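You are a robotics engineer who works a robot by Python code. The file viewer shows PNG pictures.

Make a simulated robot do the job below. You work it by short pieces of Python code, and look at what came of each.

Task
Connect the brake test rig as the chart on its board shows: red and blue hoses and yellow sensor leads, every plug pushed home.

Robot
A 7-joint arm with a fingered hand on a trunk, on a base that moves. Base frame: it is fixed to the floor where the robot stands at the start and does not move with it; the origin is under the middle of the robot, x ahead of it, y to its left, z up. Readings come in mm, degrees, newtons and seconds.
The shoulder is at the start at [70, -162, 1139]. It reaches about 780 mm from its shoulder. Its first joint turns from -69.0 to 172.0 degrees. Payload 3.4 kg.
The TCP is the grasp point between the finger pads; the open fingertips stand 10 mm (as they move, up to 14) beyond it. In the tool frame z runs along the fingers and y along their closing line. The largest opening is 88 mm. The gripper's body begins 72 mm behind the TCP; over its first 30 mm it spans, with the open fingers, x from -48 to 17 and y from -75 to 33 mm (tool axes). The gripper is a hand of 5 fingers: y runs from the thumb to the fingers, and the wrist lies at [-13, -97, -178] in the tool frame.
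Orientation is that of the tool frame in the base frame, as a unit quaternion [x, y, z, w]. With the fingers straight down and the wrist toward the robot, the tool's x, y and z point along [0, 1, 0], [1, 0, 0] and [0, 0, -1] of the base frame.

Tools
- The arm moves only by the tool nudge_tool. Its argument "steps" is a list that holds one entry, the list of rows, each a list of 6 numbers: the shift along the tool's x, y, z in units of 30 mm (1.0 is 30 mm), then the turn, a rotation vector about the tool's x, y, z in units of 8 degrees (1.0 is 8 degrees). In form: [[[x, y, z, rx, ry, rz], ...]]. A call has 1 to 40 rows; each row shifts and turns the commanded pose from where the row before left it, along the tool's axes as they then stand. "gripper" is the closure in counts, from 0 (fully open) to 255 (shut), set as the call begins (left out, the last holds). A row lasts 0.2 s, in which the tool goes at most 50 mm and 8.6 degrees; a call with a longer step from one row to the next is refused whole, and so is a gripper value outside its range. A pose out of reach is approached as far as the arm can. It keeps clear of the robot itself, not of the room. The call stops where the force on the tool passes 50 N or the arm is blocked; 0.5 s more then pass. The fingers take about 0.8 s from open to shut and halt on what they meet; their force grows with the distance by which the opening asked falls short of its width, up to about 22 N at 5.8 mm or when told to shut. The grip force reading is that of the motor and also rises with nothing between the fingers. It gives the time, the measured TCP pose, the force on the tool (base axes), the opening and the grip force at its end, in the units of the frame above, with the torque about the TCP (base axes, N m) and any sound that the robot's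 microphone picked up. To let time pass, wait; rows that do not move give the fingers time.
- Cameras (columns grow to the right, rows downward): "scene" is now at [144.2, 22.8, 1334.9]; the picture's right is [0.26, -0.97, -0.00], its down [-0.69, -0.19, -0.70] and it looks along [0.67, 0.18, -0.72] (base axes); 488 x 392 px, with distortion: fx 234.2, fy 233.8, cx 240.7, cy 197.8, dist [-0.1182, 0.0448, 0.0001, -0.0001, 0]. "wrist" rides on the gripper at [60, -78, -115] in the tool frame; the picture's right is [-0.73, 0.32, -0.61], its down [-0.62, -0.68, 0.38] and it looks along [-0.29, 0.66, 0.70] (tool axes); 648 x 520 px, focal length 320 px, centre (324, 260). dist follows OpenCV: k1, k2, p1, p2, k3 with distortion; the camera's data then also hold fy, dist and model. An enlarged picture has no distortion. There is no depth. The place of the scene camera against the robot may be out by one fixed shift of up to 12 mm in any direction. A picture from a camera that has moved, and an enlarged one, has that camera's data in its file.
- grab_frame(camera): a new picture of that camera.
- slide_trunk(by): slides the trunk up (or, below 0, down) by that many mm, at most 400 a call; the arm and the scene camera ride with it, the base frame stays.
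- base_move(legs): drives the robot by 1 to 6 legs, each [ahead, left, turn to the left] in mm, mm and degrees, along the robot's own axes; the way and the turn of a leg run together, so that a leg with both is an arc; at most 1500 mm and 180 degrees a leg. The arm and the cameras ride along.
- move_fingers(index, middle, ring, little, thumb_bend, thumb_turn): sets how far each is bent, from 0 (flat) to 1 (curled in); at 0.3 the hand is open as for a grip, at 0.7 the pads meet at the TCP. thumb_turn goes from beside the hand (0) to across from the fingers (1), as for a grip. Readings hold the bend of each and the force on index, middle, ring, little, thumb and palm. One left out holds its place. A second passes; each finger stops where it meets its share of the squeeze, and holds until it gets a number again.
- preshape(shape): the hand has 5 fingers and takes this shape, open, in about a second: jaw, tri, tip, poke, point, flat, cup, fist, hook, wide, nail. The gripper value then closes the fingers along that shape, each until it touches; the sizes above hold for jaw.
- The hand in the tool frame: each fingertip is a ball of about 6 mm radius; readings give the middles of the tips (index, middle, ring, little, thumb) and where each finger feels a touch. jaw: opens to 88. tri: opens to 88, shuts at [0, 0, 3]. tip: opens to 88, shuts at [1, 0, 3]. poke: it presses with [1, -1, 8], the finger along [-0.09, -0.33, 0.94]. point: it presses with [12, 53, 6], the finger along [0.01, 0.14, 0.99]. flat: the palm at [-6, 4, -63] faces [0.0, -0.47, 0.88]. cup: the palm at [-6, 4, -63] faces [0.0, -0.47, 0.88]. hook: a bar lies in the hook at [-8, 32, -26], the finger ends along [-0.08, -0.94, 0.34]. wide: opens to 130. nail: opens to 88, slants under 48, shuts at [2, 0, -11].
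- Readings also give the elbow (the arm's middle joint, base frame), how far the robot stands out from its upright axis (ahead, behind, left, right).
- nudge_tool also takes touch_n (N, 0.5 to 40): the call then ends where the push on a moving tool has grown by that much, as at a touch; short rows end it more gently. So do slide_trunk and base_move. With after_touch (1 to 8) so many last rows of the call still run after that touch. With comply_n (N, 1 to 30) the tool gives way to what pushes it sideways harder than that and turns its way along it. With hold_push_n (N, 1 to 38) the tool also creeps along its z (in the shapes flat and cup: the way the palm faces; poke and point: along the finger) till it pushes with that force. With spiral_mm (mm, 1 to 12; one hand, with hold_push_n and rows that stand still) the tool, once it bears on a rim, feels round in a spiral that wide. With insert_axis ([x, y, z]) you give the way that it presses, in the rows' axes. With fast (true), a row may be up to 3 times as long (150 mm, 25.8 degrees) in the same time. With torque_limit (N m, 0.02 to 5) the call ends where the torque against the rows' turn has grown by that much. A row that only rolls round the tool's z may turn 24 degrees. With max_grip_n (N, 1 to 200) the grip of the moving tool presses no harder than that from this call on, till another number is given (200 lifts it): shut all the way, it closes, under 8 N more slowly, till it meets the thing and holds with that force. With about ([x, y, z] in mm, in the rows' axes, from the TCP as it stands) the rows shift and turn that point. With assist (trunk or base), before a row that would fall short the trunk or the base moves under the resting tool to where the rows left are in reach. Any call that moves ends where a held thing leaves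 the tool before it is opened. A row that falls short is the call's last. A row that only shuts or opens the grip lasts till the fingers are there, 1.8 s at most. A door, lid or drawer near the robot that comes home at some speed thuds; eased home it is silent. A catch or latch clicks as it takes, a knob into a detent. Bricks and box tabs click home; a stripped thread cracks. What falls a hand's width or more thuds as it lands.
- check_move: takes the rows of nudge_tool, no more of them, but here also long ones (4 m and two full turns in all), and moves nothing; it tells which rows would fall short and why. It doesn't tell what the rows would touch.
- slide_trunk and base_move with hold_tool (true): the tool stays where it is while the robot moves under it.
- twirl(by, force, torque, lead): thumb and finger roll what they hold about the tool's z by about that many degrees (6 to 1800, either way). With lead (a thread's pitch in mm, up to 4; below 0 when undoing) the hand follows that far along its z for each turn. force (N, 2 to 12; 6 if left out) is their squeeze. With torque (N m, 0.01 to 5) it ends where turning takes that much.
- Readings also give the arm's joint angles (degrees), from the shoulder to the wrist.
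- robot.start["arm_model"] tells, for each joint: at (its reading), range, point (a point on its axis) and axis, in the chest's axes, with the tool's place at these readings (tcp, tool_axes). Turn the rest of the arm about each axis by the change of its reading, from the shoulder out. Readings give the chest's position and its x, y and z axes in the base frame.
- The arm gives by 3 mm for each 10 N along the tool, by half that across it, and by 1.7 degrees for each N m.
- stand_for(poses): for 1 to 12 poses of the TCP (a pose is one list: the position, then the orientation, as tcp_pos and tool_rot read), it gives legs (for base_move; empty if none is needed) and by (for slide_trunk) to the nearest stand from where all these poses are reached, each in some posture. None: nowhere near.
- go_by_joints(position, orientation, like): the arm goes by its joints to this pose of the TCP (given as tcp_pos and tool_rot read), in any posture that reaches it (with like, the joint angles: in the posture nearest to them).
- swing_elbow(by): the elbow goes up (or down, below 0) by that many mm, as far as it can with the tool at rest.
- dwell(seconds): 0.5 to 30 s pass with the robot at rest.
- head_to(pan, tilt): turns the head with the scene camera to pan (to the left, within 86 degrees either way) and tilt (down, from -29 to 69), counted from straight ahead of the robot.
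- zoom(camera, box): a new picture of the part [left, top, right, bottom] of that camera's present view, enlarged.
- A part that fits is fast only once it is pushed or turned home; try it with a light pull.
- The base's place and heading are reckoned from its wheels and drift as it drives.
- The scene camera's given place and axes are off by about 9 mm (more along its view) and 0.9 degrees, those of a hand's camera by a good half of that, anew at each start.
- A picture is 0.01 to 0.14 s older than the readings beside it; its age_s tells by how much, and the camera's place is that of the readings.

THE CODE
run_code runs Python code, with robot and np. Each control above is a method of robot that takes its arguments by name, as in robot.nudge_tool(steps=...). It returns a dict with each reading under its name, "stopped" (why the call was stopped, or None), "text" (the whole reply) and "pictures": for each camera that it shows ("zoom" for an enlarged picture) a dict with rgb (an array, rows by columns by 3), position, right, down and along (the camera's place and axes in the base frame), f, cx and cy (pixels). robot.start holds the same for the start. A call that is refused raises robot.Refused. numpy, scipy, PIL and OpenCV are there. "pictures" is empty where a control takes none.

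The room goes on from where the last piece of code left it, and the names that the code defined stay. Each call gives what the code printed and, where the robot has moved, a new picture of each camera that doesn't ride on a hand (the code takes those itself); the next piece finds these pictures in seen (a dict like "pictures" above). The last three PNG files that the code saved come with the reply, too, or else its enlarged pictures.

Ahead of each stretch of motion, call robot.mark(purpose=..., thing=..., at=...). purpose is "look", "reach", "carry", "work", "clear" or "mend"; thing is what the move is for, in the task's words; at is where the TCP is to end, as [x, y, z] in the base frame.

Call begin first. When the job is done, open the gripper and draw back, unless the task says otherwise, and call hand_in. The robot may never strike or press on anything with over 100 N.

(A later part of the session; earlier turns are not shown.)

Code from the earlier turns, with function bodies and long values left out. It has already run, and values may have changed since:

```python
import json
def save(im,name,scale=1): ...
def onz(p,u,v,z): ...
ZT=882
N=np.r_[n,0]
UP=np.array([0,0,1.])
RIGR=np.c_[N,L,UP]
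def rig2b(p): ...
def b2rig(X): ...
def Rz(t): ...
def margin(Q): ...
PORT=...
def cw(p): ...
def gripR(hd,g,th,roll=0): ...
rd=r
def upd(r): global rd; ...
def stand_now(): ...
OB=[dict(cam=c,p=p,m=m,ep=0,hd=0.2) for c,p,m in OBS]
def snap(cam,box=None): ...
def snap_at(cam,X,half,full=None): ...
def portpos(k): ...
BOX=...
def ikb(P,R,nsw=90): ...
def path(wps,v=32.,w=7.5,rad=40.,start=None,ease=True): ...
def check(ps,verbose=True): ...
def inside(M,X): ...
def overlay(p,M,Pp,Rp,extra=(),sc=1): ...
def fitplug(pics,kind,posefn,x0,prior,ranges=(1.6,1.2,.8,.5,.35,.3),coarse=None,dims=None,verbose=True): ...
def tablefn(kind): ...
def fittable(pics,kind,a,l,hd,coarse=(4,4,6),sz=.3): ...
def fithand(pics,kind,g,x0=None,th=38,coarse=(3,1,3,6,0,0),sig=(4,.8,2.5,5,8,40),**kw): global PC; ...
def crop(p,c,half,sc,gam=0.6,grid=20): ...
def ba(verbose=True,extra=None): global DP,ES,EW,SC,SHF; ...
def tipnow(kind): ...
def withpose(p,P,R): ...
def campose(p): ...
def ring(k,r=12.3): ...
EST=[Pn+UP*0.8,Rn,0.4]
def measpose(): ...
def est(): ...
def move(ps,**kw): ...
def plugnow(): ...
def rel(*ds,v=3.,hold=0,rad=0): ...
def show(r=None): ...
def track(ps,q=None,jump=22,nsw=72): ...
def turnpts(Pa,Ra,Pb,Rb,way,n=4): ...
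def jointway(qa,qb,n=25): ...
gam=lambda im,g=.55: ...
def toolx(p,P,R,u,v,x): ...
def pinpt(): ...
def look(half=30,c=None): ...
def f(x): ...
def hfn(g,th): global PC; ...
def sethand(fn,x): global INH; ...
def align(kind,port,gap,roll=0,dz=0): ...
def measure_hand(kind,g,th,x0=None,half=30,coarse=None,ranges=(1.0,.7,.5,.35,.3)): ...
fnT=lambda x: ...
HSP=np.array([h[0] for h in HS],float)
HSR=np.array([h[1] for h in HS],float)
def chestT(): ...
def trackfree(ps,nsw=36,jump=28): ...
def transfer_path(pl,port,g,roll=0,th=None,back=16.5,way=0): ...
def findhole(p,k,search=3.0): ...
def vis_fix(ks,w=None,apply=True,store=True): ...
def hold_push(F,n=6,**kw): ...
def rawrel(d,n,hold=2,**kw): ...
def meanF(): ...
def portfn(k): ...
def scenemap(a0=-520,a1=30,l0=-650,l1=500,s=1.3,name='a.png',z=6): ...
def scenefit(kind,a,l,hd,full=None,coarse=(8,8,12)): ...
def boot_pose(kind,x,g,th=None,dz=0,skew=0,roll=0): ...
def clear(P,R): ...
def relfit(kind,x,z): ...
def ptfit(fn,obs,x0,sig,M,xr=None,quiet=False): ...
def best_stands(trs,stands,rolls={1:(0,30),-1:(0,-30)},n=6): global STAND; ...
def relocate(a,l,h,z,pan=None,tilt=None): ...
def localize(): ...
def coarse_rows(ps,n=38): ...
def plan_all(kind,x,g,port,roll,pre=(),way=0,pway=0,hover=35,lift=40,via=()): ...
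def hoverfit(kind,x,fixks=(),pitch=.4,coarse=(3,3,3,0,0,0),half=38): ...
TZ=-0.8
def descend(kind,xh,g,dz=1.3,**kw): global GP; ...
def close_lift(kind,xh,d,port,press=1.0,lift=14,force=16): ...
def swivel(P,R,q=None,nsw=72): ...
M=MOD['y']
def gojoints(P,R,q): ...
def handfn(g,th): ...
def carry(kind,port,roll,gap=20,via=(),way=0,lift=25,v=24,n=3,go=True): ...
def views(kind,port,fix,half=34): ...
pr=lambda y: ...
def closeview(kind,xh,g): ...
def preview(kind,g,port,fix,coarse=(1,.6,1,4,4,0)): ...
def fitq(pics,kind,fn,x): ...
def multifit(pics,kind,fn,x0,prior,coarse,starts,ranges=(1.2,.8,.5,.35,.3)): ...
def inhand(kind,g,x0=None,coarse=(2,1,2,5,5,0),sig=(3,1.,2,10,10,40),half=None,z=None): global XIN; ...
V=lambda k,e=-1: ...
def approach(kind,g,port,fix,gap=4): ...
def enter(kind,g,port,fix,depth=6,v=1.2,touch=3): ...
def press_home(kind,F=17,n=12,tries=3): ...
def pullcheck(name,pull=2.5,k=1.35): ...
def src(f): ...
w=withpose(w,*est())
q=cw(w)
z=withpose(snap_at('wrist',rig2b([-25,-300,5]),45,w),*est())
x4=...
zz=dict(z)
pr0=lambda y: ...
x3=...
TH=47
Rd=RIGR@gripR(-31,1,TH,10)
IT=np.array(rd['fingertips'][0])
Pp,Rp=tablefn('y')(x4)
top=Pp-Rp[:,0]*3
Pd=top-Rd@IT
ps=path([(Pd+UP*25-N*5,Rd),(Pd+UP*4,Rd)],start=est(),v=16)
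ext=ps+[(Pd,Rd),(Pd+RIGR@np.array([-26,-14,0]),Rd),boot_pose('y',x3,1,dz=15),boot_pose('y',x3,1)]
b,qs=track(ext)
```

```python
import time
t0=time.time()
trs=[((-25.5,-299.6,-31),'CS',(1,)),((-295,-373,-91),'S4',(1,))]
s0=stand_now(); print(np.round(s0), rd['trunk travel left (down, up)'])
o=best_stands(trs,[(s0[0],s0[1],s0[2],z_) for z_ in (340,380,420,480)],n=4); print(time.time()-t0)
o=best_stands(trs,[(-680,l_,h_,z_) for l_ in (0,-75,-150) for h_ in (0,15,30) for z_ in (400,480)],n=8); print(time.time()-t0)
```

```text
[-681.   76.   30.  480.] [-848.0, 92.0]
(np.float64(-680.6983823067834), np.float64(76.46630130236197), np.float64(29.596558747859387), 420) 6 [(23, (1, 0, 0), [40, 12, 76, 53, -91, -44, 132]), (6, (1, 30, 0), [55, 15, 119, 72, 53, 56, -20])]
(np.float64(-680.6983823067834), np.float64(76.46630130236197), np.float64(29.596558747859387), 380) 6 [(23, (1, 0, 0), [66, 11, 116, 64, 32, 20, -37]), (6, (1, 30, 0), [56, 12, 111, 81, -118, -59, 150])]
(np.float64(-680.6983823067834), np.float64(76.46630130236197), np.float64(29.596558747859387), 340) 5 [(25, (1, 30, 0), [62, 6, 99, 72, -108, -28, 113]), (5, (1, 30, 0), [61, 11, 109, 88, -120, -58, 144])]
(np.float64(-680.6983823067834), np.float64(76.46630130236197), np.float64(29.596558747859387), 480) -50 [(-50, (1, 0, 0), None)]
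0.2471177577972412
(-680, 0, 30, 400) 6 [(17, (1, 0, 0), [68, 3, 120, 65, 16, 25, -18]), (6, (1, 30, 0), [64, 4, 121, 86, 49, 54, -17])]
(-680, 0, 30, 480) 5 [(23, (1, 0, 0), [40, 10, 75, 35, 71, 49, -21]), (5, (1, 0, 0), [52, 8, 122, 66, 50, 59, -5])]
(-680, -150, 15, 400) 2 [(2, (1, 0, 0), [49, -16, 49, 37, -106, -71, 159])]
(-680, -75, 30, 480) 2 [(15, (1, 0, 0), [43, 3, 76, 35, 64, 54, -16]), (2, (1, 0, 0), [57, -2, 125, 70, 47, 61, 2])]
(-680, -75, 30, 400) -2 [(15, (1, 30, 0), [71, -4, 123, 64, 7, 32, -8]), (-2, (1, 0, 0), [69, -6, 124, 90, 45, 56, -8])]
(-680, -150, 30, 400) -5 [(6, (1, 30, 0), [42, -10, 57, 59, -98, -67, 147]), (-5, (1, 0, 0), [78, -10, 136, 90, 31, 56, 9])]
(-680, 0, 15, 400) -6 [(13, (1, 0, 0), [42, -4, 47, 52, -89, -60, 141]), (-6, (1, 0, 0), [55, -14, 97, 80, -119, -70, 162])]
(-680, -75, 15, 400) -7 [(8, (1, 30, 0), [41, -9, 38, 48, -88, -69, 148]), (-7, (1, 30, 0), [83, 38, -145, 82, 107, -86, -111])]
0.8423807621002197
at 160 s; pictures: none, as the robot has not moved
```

```python
t0=time.time()
GRID=[(a_,l_,h_,z_) for a_ in (-680,-760) for l_ in range(-375,376,75) for h_ in (-15,0,15,30,45,60,75) for z_ in (260,340,420,500,560)]
RL={1:(-20,0,30),-1:(0,-30)}
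o=best_stands([trs[1]],GRID,rolls=RL,n=8); print(time.time()-t0)
o=best_stands([((-295,-373,-91),'S4',(-1,))],GRID,rolls=RL,n=5); print(time.time()-t0)
```

```text
(-760, -75, 75, 260) 31 [(31, (1, 0, 0), [116, 67, 110, 89, -4, 50, 2])]
(-760, 0, 75, 260) 30 [(30, (1, 0, 0), [126, 79, 97, 77, -6, 51, -3])]
(-760, 75, 60, 260) 29 [(29, (1, 30, 0), [106, 70, 118, 71, -7, 52, -5])]
(-680, 225, 45, 260) 29 [(29, (1, 30, 0), [130, 76, 109, 63, -35, 49, 2])]
(-760, -150, 75, 260) 29 [(29, (1, 30, 0), [110, 56, 118, 96, 1, 52, 5])]
(-760, 0, 60, 260) 28 [(28, (1, 30, 0), [117, 61, 118, 85, -18, 51, 9])]
(-760, -75, 60, 260) 27 [(27, (1, 30, 0), [89, 39, 119, 94, 25, 54, -17])]
(-680, 225, 30, 260) 27 [(27, (1, 30, 0), [70, 40, 110, 69, -135, -54, 140])]
19.05633306503296
(-680, 150, 15, 500) 43 [(43, (-1, -30, 0), [-20, 20, 35, 80, -14, -28, -8])]
(-680, 300, 0, 340) 42 [(42, (-1, -30, 0), [-18, 63, 12, 79, 19, -34, -2])]
(-680, 225, 15, 500) 41 [(41, (-1, -30, 0), [-15, 27, 43, 63, 7, -18, -33])]
(-680, 225, 30, 500) 40 [(40, (-1, -30, 0), [-19, 22, 71, 58, 36, -17, -72])]
(-680, 75, 15, 560) 40 [(40, (-1, -30, 0), [-20, 25, 10, 74, -42, -36, 35])]
44.50006723403931
at 160 s; pictures: none, as the robot has not moved
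```

```python
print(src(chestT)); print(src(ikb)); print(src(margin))
for st in [(s0[0],s0[1],s0[2],z_) for z_ in (480,440,400,360,320)]+[(s0[0],l_,h_,z_) for l_ in (0,-75) for h_ in (15,30,45) for z_ in (460,400)]:
    STAND=st
    Q,m=ikb(*est(),72); i=np.abs(Q-np.array(rd['joint angles'])).max(1).argmin()
    full_=ext+transfer_path((-25.5,-299.6,-31),'CS',1,0)
    b,qs=track(full_,q=Q[i]); print(np.round(st),round(b),Q[i].round(),None if qs is None else qs[[len(ext)-2,-1]].round().tolist())
STAND=None
```

```text
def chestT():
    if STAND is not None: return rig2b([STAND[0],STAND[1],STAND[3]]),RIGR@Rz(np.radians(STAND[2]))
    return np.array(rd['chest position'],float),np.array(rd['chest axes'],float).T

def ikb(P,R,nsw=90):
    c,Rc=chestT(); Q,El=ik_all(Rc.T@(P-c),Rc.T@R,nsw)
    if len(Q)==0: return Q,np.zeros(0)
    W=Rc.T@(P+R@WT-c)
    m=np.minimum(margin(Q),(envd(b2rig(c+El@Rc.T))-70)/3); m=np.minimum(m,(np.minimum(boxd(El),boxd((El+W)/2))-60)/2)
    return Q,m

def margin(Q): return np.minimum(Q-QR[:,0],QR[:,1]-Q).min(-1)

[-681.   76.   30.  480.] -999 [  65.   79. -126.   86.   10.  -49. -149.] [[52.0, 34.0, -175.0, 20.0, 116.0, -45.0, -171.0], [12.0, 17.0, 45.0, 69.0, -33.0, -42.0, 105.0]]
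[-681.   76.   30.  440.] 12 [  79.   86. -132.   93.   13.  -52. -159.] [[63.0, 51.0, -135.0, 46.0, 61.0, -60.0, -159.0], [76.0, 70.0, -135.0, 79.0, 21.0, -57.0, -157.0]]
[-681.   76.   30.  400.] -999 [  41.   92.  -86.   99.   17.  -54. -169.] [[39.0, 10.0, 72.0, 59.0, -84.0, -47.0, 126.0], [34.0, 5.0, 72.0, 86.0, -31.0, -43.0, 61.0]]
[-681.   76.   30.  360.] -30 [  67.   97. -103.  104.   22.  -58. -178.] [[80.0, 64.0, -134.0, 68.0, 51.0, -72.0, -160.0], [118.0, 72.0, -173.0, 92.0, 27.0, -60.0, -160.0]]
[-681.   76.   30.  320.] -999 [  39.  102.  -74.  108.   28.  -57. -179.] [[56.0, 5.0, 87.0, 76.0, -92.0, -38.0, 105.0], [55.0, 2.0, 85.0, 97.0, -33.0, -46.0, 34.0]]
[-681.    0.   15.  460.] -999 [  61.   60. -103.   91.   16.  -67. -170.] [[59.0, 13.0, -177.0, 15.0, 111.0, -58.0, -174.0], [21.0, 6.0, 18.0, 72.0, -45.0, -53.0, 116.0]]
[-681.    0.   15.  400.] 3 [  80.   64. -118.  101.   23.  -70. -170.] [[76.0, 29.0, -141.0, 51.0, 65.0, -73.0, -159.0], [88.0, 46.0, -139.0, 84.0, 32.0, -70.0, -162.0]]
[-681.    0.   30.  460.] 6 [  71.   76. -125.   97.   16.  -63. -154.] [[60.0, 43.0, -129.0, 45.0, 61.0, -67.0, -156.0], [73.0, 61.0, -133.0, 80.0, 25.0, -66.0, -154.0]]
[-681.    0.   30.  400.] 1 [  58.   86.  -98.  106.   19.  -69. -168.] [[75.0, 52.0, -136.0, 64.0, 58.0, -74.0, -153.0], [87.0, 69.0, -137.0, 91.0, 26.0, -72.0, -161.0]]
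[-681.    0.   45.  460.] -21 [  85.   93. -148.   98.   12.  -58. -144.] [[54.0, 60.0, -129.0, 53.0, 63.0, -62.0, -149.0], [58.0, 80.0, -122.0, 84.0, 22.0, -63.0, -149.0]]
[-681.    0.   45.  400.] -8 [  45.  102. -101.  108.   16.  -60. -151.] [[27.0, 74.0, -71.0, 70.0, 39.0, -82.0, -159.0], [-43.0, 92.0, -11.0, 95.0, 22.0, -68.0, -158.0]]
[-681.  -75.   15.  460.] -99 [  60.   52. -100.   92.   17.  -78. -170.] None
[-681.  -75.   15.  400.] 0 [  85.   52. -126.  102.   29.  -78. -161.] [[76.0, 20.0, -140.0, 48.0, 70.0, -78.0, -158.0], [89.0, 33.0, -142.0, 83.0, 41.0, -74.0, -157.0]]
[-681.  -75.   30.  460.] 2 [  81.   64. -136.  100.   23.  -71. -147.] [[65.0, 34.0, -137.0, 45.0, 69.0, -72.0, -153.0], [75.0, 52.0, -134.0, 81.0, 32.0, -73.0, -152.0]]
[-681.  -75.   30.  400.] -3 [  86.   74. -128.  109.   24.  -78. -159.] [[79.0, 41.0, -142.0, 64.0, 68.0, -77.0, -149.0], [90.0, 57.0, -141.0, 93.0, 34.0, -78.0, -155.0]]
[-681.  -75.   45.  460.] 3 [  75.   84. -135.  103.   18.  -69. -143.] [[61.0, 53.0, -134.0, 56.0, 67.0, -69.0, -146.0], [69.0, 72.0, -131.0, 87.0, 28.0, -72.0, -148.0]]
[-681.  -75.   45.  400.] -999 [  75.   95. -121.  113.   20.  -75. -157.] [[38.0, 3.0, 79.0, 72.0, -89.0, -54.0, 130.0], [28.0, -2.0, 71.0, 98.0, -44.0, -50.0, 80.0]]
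at 160 s; pictures: none, as the robot has not moved
```

```python
def resync():
    Pm,Rm=measpose(); EST[0],EST[1],EST[2]=Pm,Rm,.45
robot.mark(purpose='mend',thing='move the other yellow plug clear of the dropped one',at=Pd.tolist())
upd(robot.slide_trunk(by=-35.)); resync(); show()
ps=path([(Pd+UP*14-N*4,Rd),(Pd+UP*4,Rd)],start=est(),v=16)
if check(ps):
    move(ps)
    w=withpose(snap('wrist'),*est()); vis_fix(['CS','CH','DH','DS'],w); w=withpose(w,*est())
    P,R=est(); print('index tip',b2rig(P+R@np.array(rd['fingertips'][0])).round(1),'want',b2rig(top).round(1))
    save(gam(w['rgb'],.7),'a.png')
```

```text
t 160.6 tcp(rig) [ -75.9 -263.1   38.6] F(rig) [ 0.2 -0.4  0.6] w 23.0 gf 0.1 ff [0.0, 0.0, 0.0, 0.0, 0.1, 0.1] q [63, 79, -123, 87, 10, -51, -150]
7 rows; hand clearance 18.7 | every row is in reach
meas-plan [ 0.3 -0.4 -1.1] 0.29 t 162.4 tcp(rig) [ -31.9 -300.8   24.6] F(rig) [-0.2 -1.  -0.3] w 23.0 gf 0.1 ff [0.0, 0.1, 0.0, 0.0, 0.0, 0.0] q [60, 61, -117, 55, 50, -59, -158]
  hole CS off(l,z) [-0.45 -2.07] r 3.33 42
  hole DH off(l,z) [-2.73 -2.07] r 3.77 33
  hole DS off(l,z) [-4.2  -2.23] r 3.28 32
  fix [ 0.9  -0.01 -0.19]
index tip [ -37.9 -317.9   20. ] want [ -39.  -317.5   17.2]
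at 162 s; pictures: scene, a.png
```

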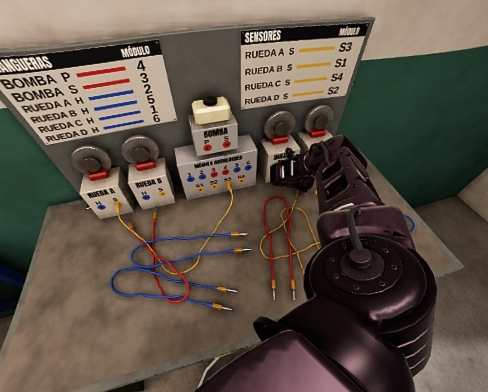

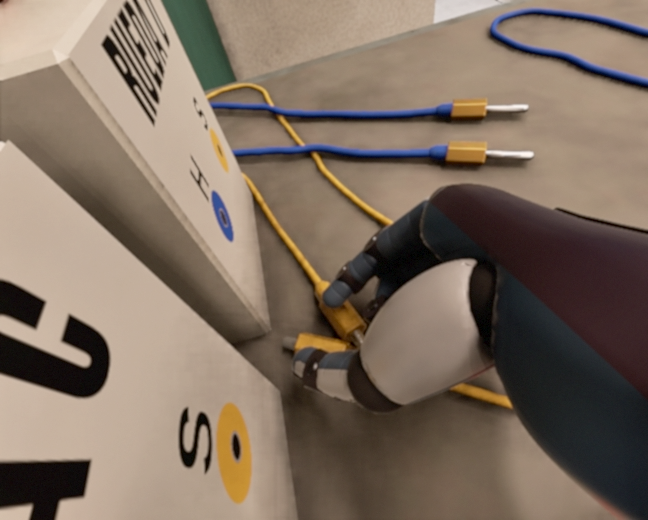

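```python
del OB[-3:]
move(rel((-0.8,0.3,-2),(-0.8,0.3,-6),v=1.5),touch_n=2.5)
print(rd['fingertips'][0])
ps=rel((-26,-14,0),v=6)
move(ps)
w=withpose(snap('wrist'),*est()); save(gam(w['rgb'],.7),'a.png')
```

```text
STOPPED: stopped in row 5: the force on the tool changed by as much as was asked; the commanded pose now lies on the row's line, as far along as the tool got
meas-plan [0.1 0.6 4.7] 0.11 t 163.8 tcp(rig) [ -32.4 -300.3   24.5] F(rig) [ 0.7 -0.8  1.2] w 23.4 gf 0.0 ff [1.1, 0.1, 0.0, 0.1, 0.1, 0.0] q [60, 60, -116, 54, 50, -59, -158]
   > touch: [[-3.9, 17.7, 9.0], -, -, -, -]
[0.1, 16.9, 2.7]
meas-plan [-1.6 -1.4  1. ] 0.06 t 166.0 tcp(rig) [ -60.4 -315.5   25. ] F(rig) [-0.4  0.4 -0.6] w 24.2 gf 0.0 ff [0.0, 0.1, 0.0, 0.0, 0.1, 0.0] q [60, 66, -117, 63, 45, -60, -153]
at 166 s; pictures: scene, a.png
```

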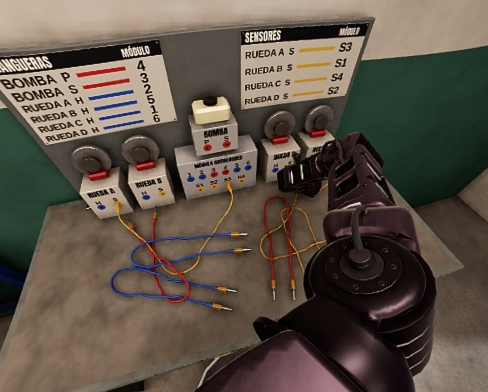

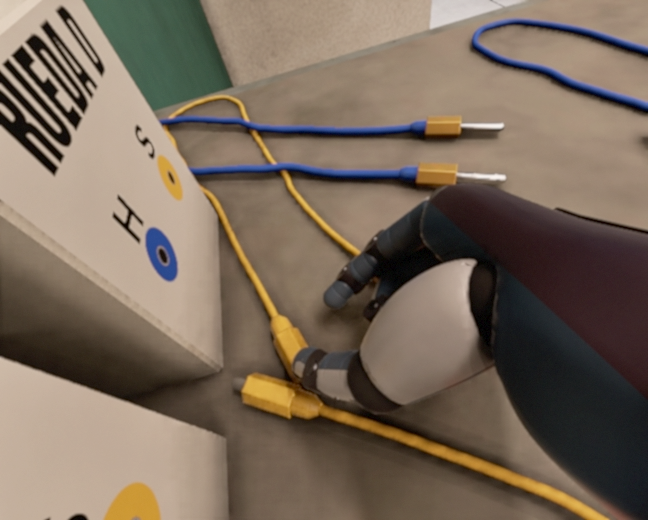

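```python
print(rd['fingertips'])
TT=np.array(rd['fingertips'][4])
for hd,th,ro in ((-20,37,-5),(-25,38,0),(-15,35,-5)):
    Rs_=RIGR@gripR(hd,1,th,ro); Ps_=rig2b([-21,-324,8.5])-Rs_@TT
    print(hd,th,ro,clear(Ps_,Rs_))
    print(b2rig(Ps_+HSP[9:17]@Rs_.T).round().tolist())
    pp=path([(Ps_+UP*18,Rs_),(Ps_,Rs_),(Ps_+RIGR@np.array([-29,-4,0]),Rs_)],start=est(),v=12,rad=6)
    b,qs=track(pp); print(b,qs[[0,-1]].round())
```

```text
[[0.0, 18.2, 2.9], [-6.6, -2.7, -40.2], [-20.7, -5.2, -46.1], [-31.3, -7.4, -51.3], [0.1, -18.1, 2.1]]
-20 37 -5 [60 53 42 37 33 30 15 32 59 14 31 23 22 18 18 18 18 10 -1 -2 -4 32 30 29 30]
[[-37.0, -355.0, 21.0], [-49.0, -359.0, 38.0], [-57.0, -359.0, 30.0], [-49.0, -333.0, 29.0], [-70.0, -352.0, 25.0], [-62.0, -327.0, 25.0], [-82.0, -341.0, 24.0], [-74.0, -321.0, 24.0]]
-998.6478426217744 [[  55.   13.  109.   60. -100.  -21.  113.]
 [  49.   18.  104.   50. -111.  -23.  112.]]
-25 38 0 [56 51 41 33 31 31 15 32 56 11 27 18 20 14 16 13 15 16  5  5 -5 35 31 29 29]
[[-41.0, -355.0, 18.0], [-54.0, -359.0, 34.0], [-61.0, -357.0, 25.0], [-51.0, -332.0, 27.0], [-73.0, -349.0, 21.0], [-63.0, -324.0, 23.0], [-84.0, -336.0, 20.0], [-75.0, -318.0, 22.0]]
-998.6856244182563 [[  55.   14.  109.   60. -100.  -21.  113.]
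 [  49.   19.  104.   50. -106.  -27.  113.]]
-15 35 -5 [66 57 44 39 36 30 15 32 55 14 31 24 23 19 19 19 20 10 -1  0 -1 35 31 33 33]
[[-34.0, -357.0, 21.0], [-45.0, -362.0, 38.0], [-53.0, -362.0, 31.0], [-47.0, -336.0, 30.0], [-67.0, -356.0, 26.0], [-61.0, -330.0, 26.0], [-80.0, -346.0, 26.0], [-74.0, -326.0, 26.0]]
-24.43503424050694 [[  65.   64. -128.   61.   50.  -56. -154.]
 [  68.   58. -148.   53.   58.  -45. -171.]]
at 166 s; pictures: none, as the robot has not moved
```

```python
IT=np.array(rd['fingertips'][0])
for hd,th,ro in ((-15,42,20),(-20,44,22),(-25,45,25),(-12,45,20)):
    Rs_=RIGR@gripR(hd,1,th,ro); Ps_=rig2b([-22,-321,8.3])-Rs_@IT
    print(hd,th,ro,clear(Ps_,Rs_),b2rig(Ps_+Rs_@TT).round())
    print(b2rig(Ps_+HSP[9:17]@Rs_.T).round().tolist())
    pp=path([(Ps_+UP*18,Rs_),(Ps_,Rs_),(Ps_+RIGR@np.array([-29,-4,0]),Rs_)],start=est(),v=12,rad=6)
    b,qs=track(pp); print(b,qs[[0,-1]].round())
```

```text
-15 42 20 [93 72 46 28 30 35 17 33 48 11 22 13 23  8 19  9 18 49 39 46 34 72 63 68 59] [ -14. -288.   21.]
[[-28.0, -322.0, 17.0], [-43.0, -333.0, 29.0], [-49.0, -330.0, 20.0], [-44.0, -306.0, 30.0], [-61.0, -322.0, 15.0], [-57.0, -298.0, 26.0], [-75.0, -312.0, 16.0], [-69.0, -293.0, 25.0]]
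9.043310067685775 [[  62.   66. -121.   63.   46.  -56. -154.]
 [  69.   70. -135.   65.   41.  -34. -154.]]
-20 44 22 [89 70 44 26 28 34 15 32 46 10 21 11 22  7 18  7 17 51 41 48 35 73 64 68 59] [ -11. -289.   22.]
[[-29.0, -322.0, 17.0], [-45.0, -331.0, 28.0], [-50.0, -327.0, 18.0], [-43.0, -304.0, 29.0], [-61.0, -318.0, 14.0], [-55.0, -295.0, 25.0], [-74.0, -307.0, 14.0], [-67.0, -289.0, 23.0]]
13.143937639880436 [[  62.   66. -120.   62.   46.  -57. -153.]
 [  63.   71. -124.   65.   41.  -38. -152.]]
-25 45 25 [85 66 44 24 27 33 13 30 43 10 19 10 23  6 18  6 17 53 44 49 37 74 65 68 59] [  -9. -291.   24.]
[[-29.0, -322.0, 17.0], [-46.0, -330.0, 26.0], [-51.0, -325.0, 17.0], [-42.0, -303.0, 30.0], [-61.0, -315.0, 13.0], [-53.0, -293.0, 25.0], [-72.0, -302.0, 13.0], [-64.0, -286.0, 23.0]]
14.784242037866141 [[  62.   66. -120.   62.   47.  -57. -153.]
 [  63.   70. -124.   64.   44.  -39. -149.]]
-12 45 20 [102  80  42  25  26  39  19  37  46  10  21  11  22   7  17   6  16  57  45  52  40  79  70  76  67] [ -15. -288.   21.]
[[-29.0, -323.0, 17.0], [-43.0, -333.0, 28.0], [-49.0, -331.0, 18.0], [-45.0, -306.0, 29.0], [-61.0, -323.0, 14.0], [-58.0, -299.0, 24.0], [-75.0, -313.0, 13.0], [-71.0, -295.0, 22.0]]
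13.792807798384796 [[  62.   66. -120.   63.   45.  -56. -153.]
 [  61.   73. -123.   67.   31.  -36. -150.]]
at 166 s; pictures: none, as the robot has not moved
```

```python
Rs_=RIGR@gripR(-18,1,38,22); Ps_=rig2b([-22,-321,8.3])-Rs_@IT
print(clear(Ps_,Rs_))
robot.mark(purpose='mend',thing='push the other yellow plug clear of the dropped one',at=(Ps_+RIGR@np.array([-30,-3,0])).tolist())
P,R=est()
ps=path([(P+UP*8+N*12,R),(Ps_+UP*20,Rs_),(Ps_+UP*7,Rs_)],start=est(),v=14,rad=10)
if check(ps):
    move(ps)
    P,R=est(); IT=np.array(rd['fingertips'][0]); print(IT,b2rig(P+R@IT).round(1))
    e=np.array([-22,-321,8.5])-b2rig(P+R@IT)
    move(rel(tuple(e),tuple(e+[-4,4,0]),tuple(e+[-30,-3,0]),v=5),touch_n=6)
    w=withpose(snap('wrist'),*est()); save(gam(w['rgb'],.7),'a.png')
```

```text
[85 64 51 31 35 30 14 30 49 11 22 14 25 10 22 12 22 38 36 38 31 67 56 62 53]
7 rows; hand clearance 14.5 | every row is in reach
meas-plan [-0.2  1.8  0.3] 0.58 t 168.0 tcp(rig) [ -19.1 -303.8   23.9] F(rig) [0.7 0.3 0.1] w 24.1 gf 0.1 ff [0.0, 0.1, 0.0, 0.1, 0.1, 0.0] q [76, 65, -144, 56, 66, -29, -172]
[ 0.  18.2  2.9] [ -22.1 -319.6   15.6]
meas-plan [ 0.2 -0.2 -0.5] 0.39 t 170.0 tcp(rig) [ -48.6 -307.9   17.8] F(rig) [-0.1  0.1 -0.1] w 24.8 gf 0.2 ff [0.0, 0.0, 0.1, 0.0, 0.0, 0.0] q [68, 72, -130, 64, 52, -33, -166]
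at 170 s; pictures: scene, a.png
```

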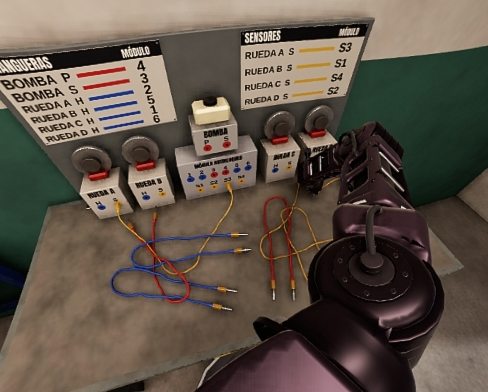

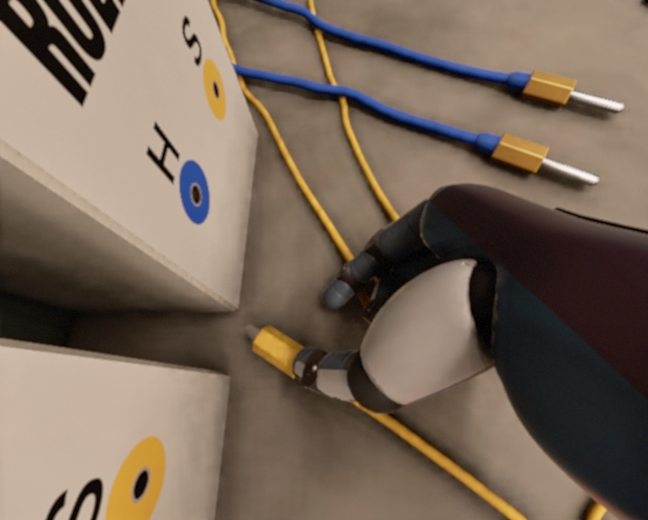

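```python
w=withpose(snap('wrist'),*est())
ZH1=withpose(snap('wrist',[460,40,648,190]),*est())
Pg,Rg=boot_pose('y',x3,1)
robot.mark(purpose='reach',thing='yellow plug for RUEDA C S',at=Pg.tolist())
P,R=est()
ps=path([(P+UP*14+N*3,R),(Pg+UP*22,Rg),(Pg+UP*17,Rg)],start=est(),v=10,rad=8)
if check(ps):
    move(ps,gripper=200); print(rd['fingertips'])
    d,(Pp,Rp)=closeview('y',x3,1)
save(gam(ZH1['rgb'],.7),'b.png',2)
```

```text
8 rows; hand clearance 10.4 | every row is in reach
meas-plan [-0.8 -0.  -2.1] 0.28 t 172.2 tcp(rig) [ -43.  -289.7   21.7] F(rig) [ 0.3 -0.2 -0.5] w 19.8 gf 0.1 ff [0.0, 0.0, 0.1, 0.1, 0.0, 0.0] q [64, 54, -129, 53, 55, -65, -158]
[[0.0, 14.5, 2.9], [-6.6, -2.7, -40.2], [-20.7, -6.3, -47.1], [-31.3, -7.4, -51.3], [0.0, -16.5, 1.2]]
fit [-0.36  0.87  0.37 -0.07  0.26  0.77] inliers 62 of 110
boot - pinch (along,left,up) [  0.65   0.71 -15.03] [0.0, 14.5, 2.9] [0.0, -16.5, 1.2]
at 172 s; pictures: scene, a.png, b.png
```

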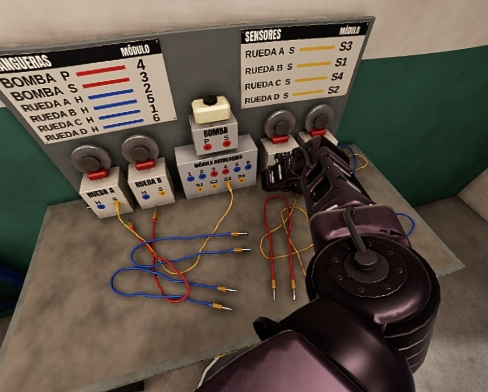

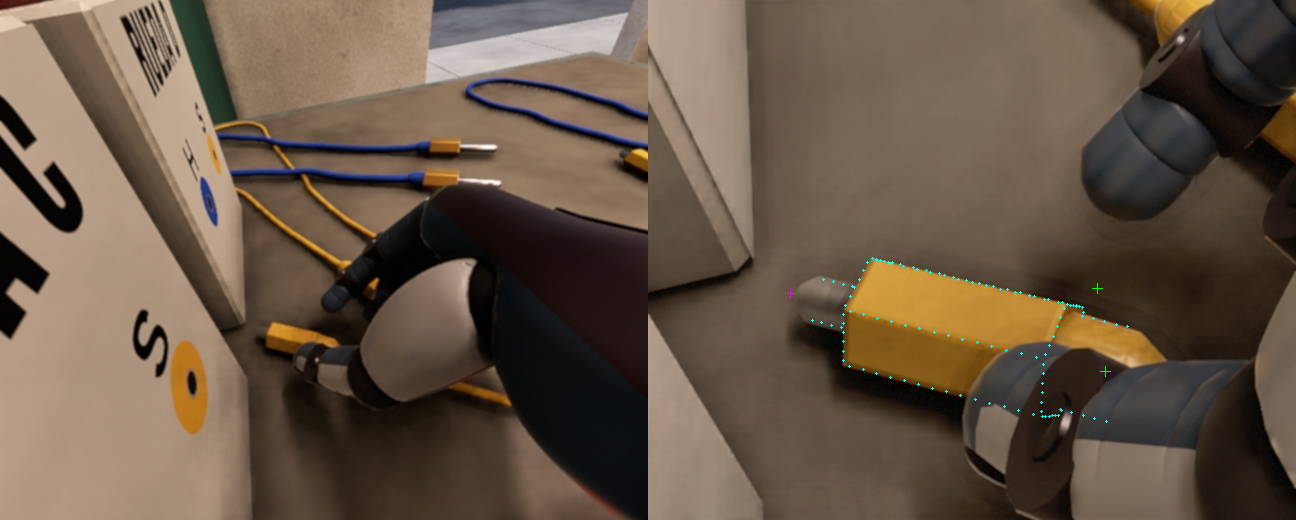

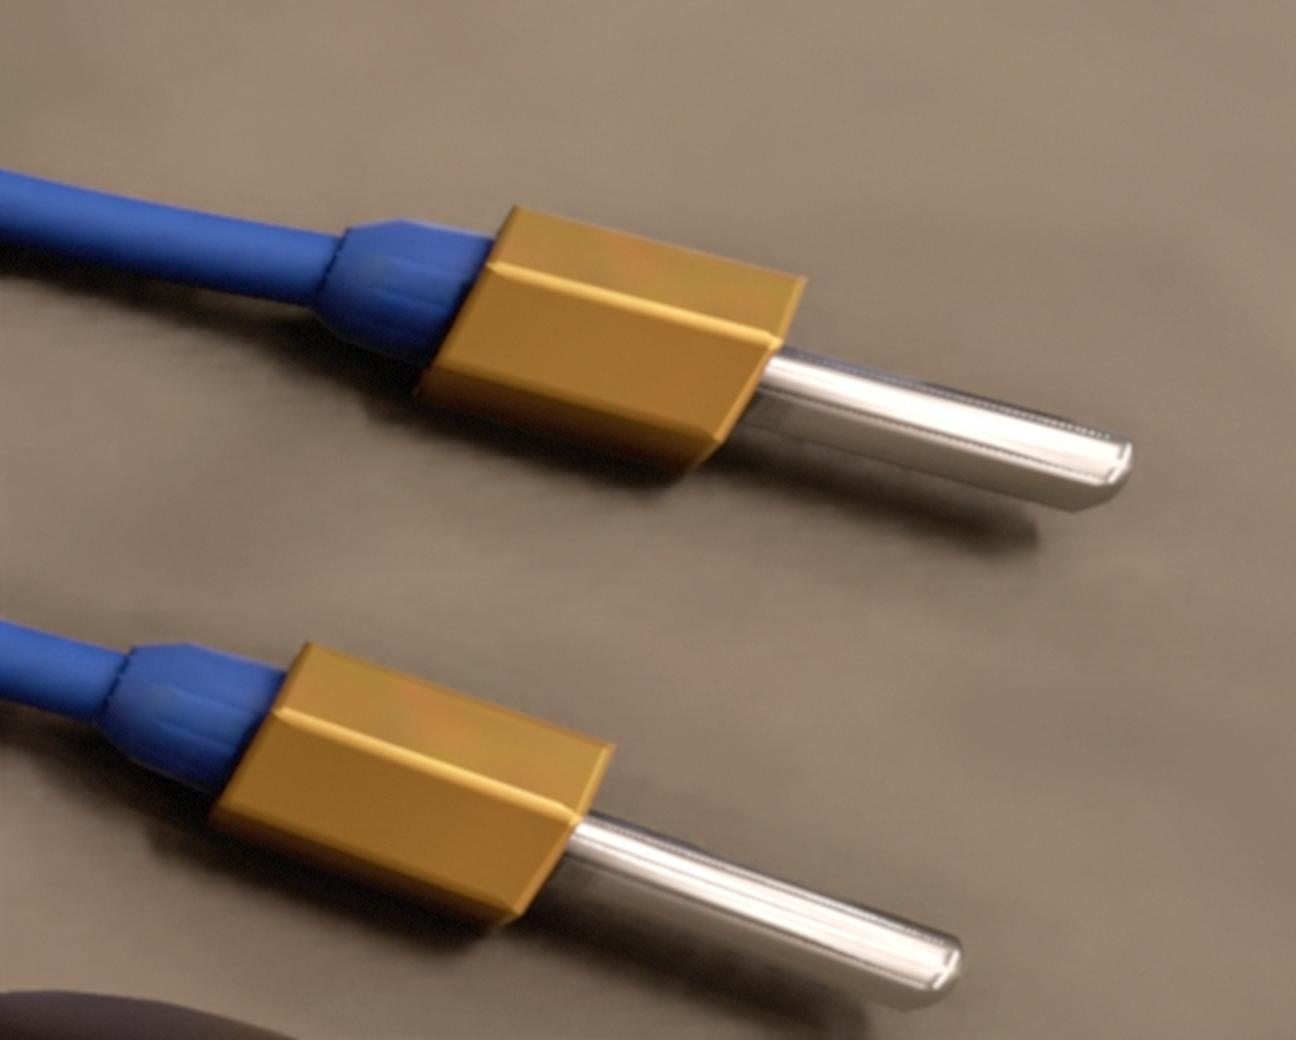

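```python
def touches():
    for ln in rd['text'].split('\n'):
        if ln.startswith('touch:'): return json.loads(ln.split(':',1)[1].replace('-,','null,').replace(' -]',' null]'))
    return [None]*5
def rep(hd=None):
    P,R=est(); ft=np.array(rd['fingertips']); T=touches(); F=RIGR@Rz(np.radians(hd or 0))
    for i in (0,4):
        print('  tip',i,ft[i],'z',b2rig(P+R@ft[i])[2].round(2)-TZ,'touch(along,left,up)',None if T[i] is None else ((R@(np.array(T[i])-ft[i]))@F).round(1),'f',rd['finger forces'][i])
dd=Rz(np.radians(x3[2]))@np.array([d[0]+.3,d[1],d[2]])
move(rel(tuple(dd+[0,0,3]),v=6)); 
move(rel((0,0,-7),v=1.2),touch_n=4); rep(x3[2])
d,(Pp,Rp)=closeview('y',x3,1)
```

```text
meas-plan [ 2.  -1.4  0.2] 0.14 t 173.2 tcp(rig) [ -39.7 -291.8   10.4] F(rig) [0.5 0.3 0.2] w 19.8 gf 0.1 ff [0.0, 0.1, 0.0, 0.0, 0.0, 0.1] q [61, 52, -128, 47, 57, -63, -160]
STOPPED: stopped in row 5: the force on the tool changed by as much as was asked; the commanded pose now lies on the row's line, as far along as the tool got
meas-plan [-0.2 -0.7  5.5] 0.12 t 174.6 tcp(rig) [ -41.4 -292.8    8.4] F(rig) [ 0.6 -1.1  2.9] w 16.0 gf 0.1 ff [0.9, 0.0, 0.0, 0.0, 1.1, 0.0] q [61, 52, -128, 47, 57, -62, -160]
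   > touch: [[-5.0, 15.5, 9.5], -, -, -, [-5.2, -17.5, 9.7]]
  tip 0 [ 0.  14.9  4.3] z 6.45 touch(along,left,up) [ 0.4 -0.6 -7.2] f 0.9
  tip 4 [  0.9 -16.    3.3] z 7.87 touch(along,left,up) [ 0.5  1.5 -8.8] f 1.1
fit [-0.94  0.5   0.33 -0.59  1.36  1.5 ] inliers 72 of 90
boot - pinch (along,left,up) [-3.62  0.87 -0.45] [0.0, 14.9, 4.3] [0.9, -16.0, 3.3]
at 175 s; pictures: scene, a.png
```

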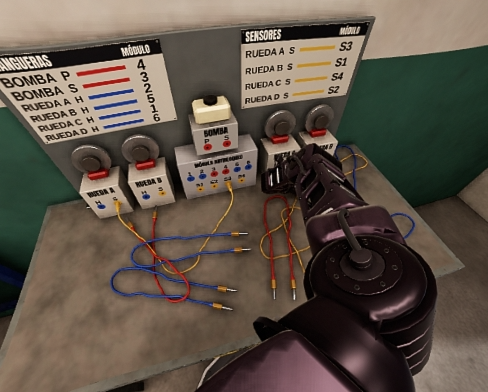

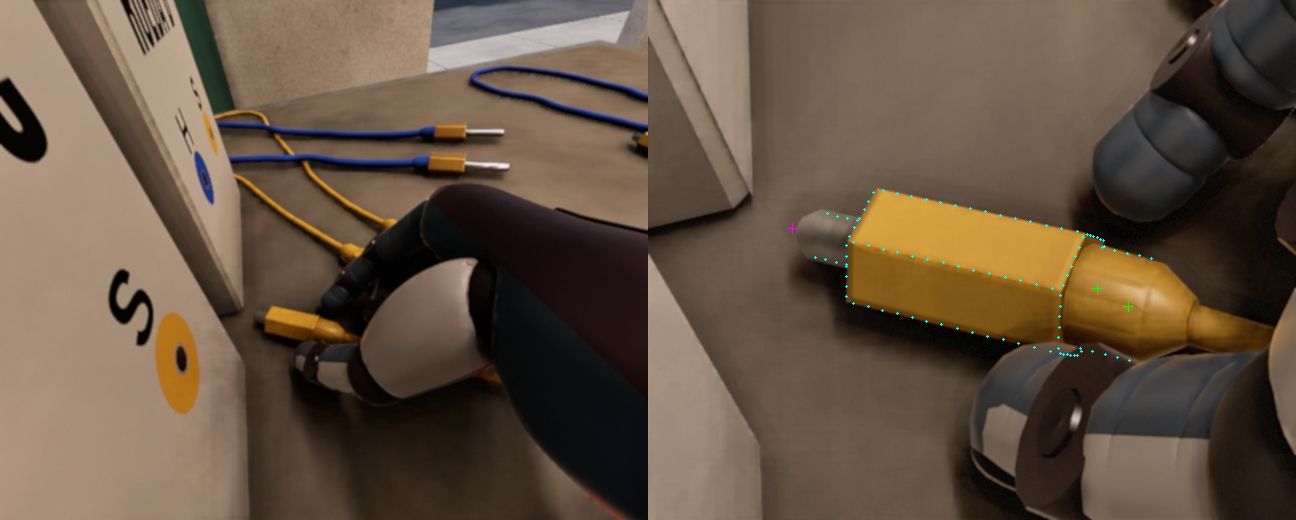

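```python
dd=Rz(np.radians(x3[2]))@np.array([-3.4,0.5,0])
rawrel(tuple(dd),2,hold=0); rawrel((0,0,-2.0),2,hold=2); rep(x3[2])
d,(Pp,Rp)=closeview('y',x3,1)
```

```text
t 175.6 tcp(rig) [ -43.4 -291.1    9.3] F(rig) [-0.3 -0.7  4.5] w 22.4 gf 4.3 ff [2.1, 0.0, 0.1, 0.0, 2.0, 0.1] q [61, 52, -128, 48, 56, -63, -159]
   > touch: [[-4.3, 15.4, 9.1], -, -, -, [-4.1, -18.8, 8.7]]
STOPPED: stopped in row 3: the held thing left the tool; the commanded pose is now the measured one
t 176.5 tcp(rig) [ -42.5 -290.1    8.8] F(rig) [0.7 0.4 6.6] w 16.9 gf 0.0 ff [3.6, 0.1, 0.1, 0.1, 2.5, 0.0] q [61, 52, -128, 47, 56, -63, -159]
   > touch: [[-3.9, 17.1, 10.0], -, -, -, [-3.6, -21.2, 10.0]]
  tip 0 [-0.4 15.5  4.3] z 6.84 touch(along,left,up) [ 1.8 -1.6 -6.4] f 3.6
  tip 4 [  1.4 -19.    3.3] z 8.88 touch(along,left,up) [ 1.5  2.2 -8.2] f 2.5
fit [-0.72 -0.08  1.47 -0.15  1.63  1.65] inliers 79 of 90
boot - pinch (along,left,up) [-1.21 -1.39  0.08] [-0.4, 15.5, 4.3] [1.4, -19.0, 3.3]
at 176 s; pictures: scene, a.png
```

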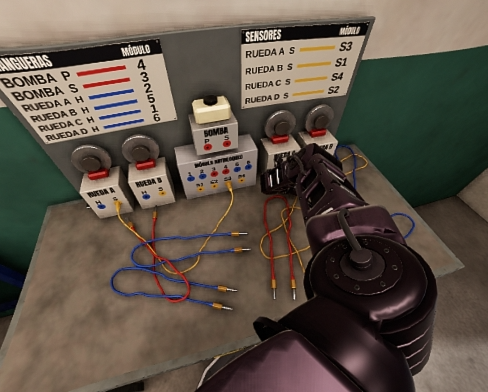

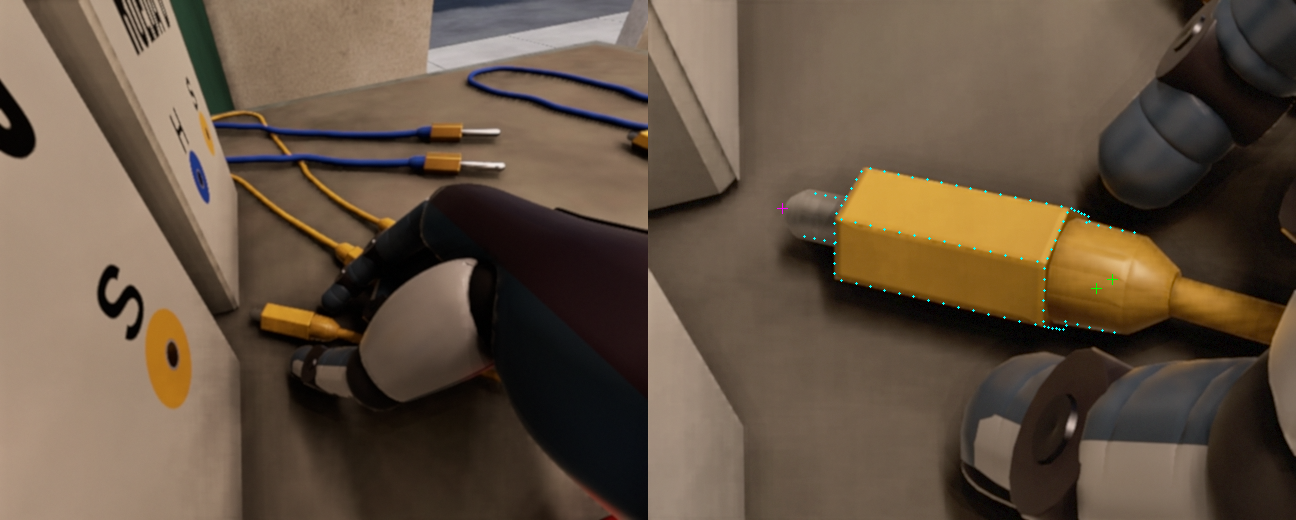

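```python
dd=Rz(np.radians(x3[2]))@np.array([-1.0,-0.3,0])
rawrel(tuple(dd),1,hold=4,gripper=255,max_grip_n=22); rep(x3[2])
d,(Pp,Rp)=closeview('y',x3,1)
```

```text
t 177.9 tcp(rig) [ -44.8 -290.1    7.1] F(rig) [-0.5  0.5  5.1] w 3.2 gf 21.4 ff [21.4, 0.0, 0.1, 0.1, 22.0, 0.1] q [61, 52, -128, 48, 56, -63, -158]
   mean F(rig) [-0.2 -0.1  5.2]
   > touch: [[0.9, 4.2, 3.7], -, -, -, [1.0, -5.0, 4.1]]
  tip 0 [0.5 7.4 3.4] z 6.6499999999999995 touch(along,left,up) [0.5 3.2 0.1] f 21.4
  tip 4 [ 1.8 -9.   3.3] z 7.68 touch(along,left,up) [ 0.  -4.  -1.1] f 22.0
fit [-2.13  0.05  2.5  -1.27 -3.39  2.09] inliers 61 of 90
boot - pinch (along,left,up) [-0.26  0.55  0.3 ] [0.5, 7.4, 3.4] [1.8, -9.0, 3.3]
at 178 s; pictures: scene, a.png
```

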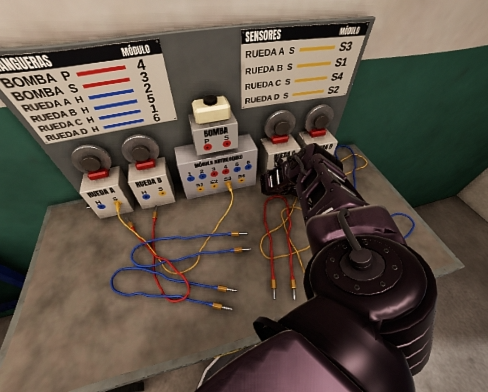

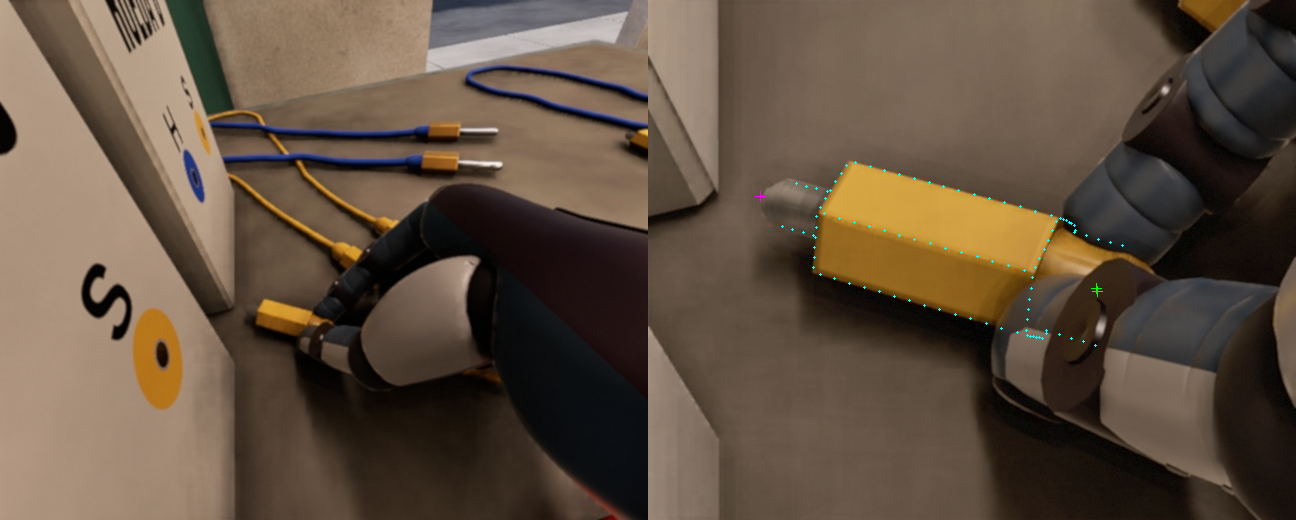

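```python
w,z=inhand('y',1)
robot.mark(purpose='carry',thing='yellow plug to RUEDA C S',at=(portpos('CS')-N*28).tolist())
Pt,Rt=align('y','CS',14,roll=10); P,R=est()
ps=path([(P+UP*18-N*4,R),(Pt-N*8,Rt),(Pt,Rt)],v=14,w=7,start=est(),rad=14)
b,qs=track(ps); print(b,qs[-1].round())
if check(ps):
    move(ps); rep()
    w,z=preview('y',1,'CS',['CH','DH'],coarse=(2,1,2,5,5,0))
```

```text
78.5 [ 0.26 -0.13 -0.73 -1.06 -4.35 -4.63]
   78.5 [ 0.26 -0.14 -0.74 -1.05 -4.34 -4.65]
   62.5 [-0.13  0.36  0.03 -0.91 -3.78  0.36]
plug axis [ 0.846 -0.528  0.078] centre [ -27.5 -300.4    7. ] in tool [13.3 -0.4 15.6]
10.046967267502353 [  81.   78. -137.   86.   22.  -49. -161.]
9 rows; hand clearance 2.9 | every row is in reach
STOPPED: stopped in row 8: the held thing left the tool; the commanded pose is now the measured one
meas-plan [-2.3 -4.4 -8.4] 8.25 t 179.9 tcp(rig) [ -59.1 -263.3   51.6] F(rig) [-0.6  0.3  0.6] w 0.2 gf 13.4 ff [0.1, 0.0, 0.1, 0.0, 0.1, 0.0] q [73, 75, -128, 85, 27, -58, -159]
  tip 0 [1.6 3.1 3. ] z 51.199999999999996 touch(along,left,up) None f 0.1
  tip 4 [-3.  -4.7  1.6] z 50.07 touch(along,left,up) None f 0.1
  hole CS off(l,z) [-0.45 -0.86] r 3.26 44
  hole CH off(l,z) [-0.08 -1.  ] r 3.74 46
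  hole DH off(l,z) [-0.8  -0.68] r 3.66 42
  fix [0.46 0.11 0.15]
   -0.0 [ 0.  0.  0.  0. -0.  0.]
   -0.0 [ 0.  0.  0. -0.  0.  0.]
   -0.0 [ 0.  0.  0. -0.  0.  0.]
plug axis [ 0.992 -0.106 -0.063] centre [ -40.5 -264.6   48.9] in tool [10.9 -0.8 14.7]
tip [ -18.3  -267.     47.51] port [   0.   -258.31   58.04]
at 180 s; pictures: scene, a.png
```

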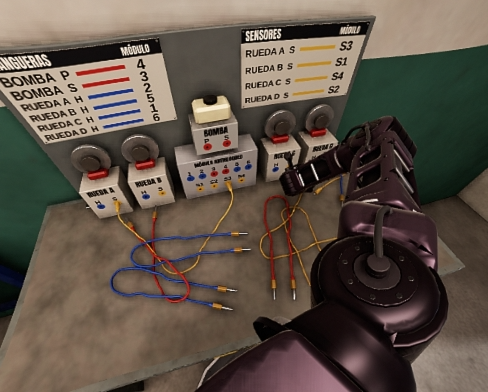

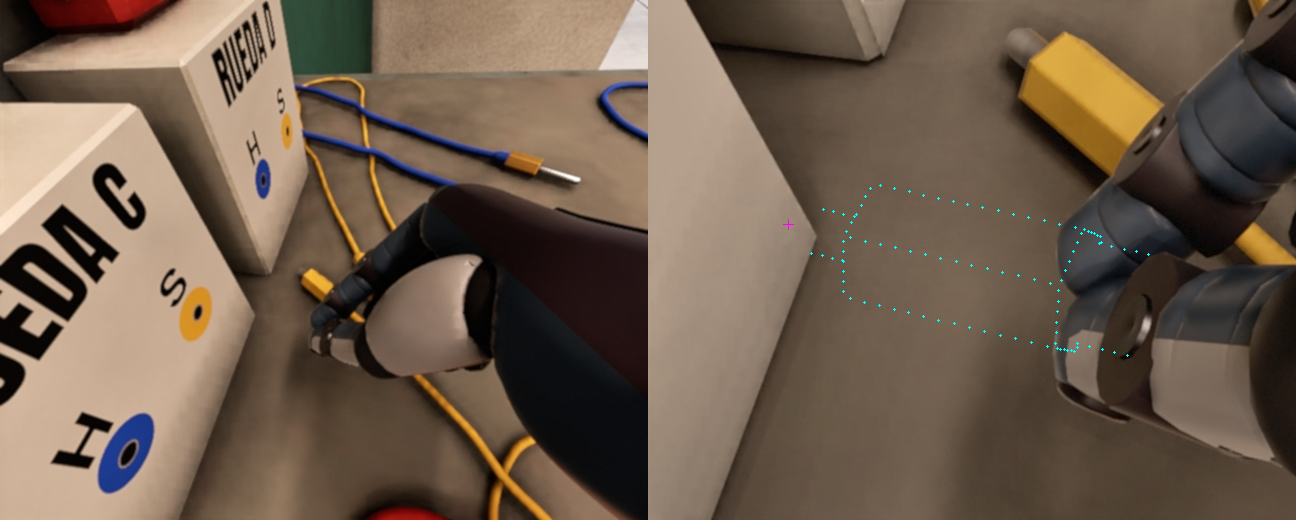

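```python
w=withpose(snap('wrist'),*est()); q=cw(w)
f_=b2rig(onz(q,308,275,ZT+5.2)); b_=b2rig(onz(q,420,380,ZT+1.5)); print(f_.round(1),b_.round(1),np.degrees(np.arctan2(*(f_-b_)[[1,0]])))
hd=np.degrees(np.arctan2(*(f_-b_)[[1,0]])); c_=f_[:2]-12*np.array([np.cos(np.radians(hd)),np.sin(np.radians(hd))])
z=withpose(snap_at('wrist',rig2b([c_[0],c_[1],5]),45,w),*est())
x3=multifit([z],'y',tablefn('y'),np.array([c_[0],c_[1],hd,TZ,0,0.]),pr0,(4,4,6,0,0,0),[(0,0,0,0,0,0),(0,0,3,0,0,0),(0,0,-3,0,0,0)])
save(gam(overlay(z,M,*tablefn('y')(x3),sc=2),.7),'a.png',1)
```

```text
[ -28.9 -320.9    5.2] [-104.3 -264.5    1.5] -36.79105206806026
   52.6 [ -39.8  -312.14  -32.9    -0.09   -0.72   -3.39]
   52.5 [ -39.8  -312.14  -32.89   -0.09   -0.72   -3.39]
   52.5 [ -39.8  -312.14  -32.89   -0.09   -0.72   -3.39]
at 180 s; pictures: a.png
```

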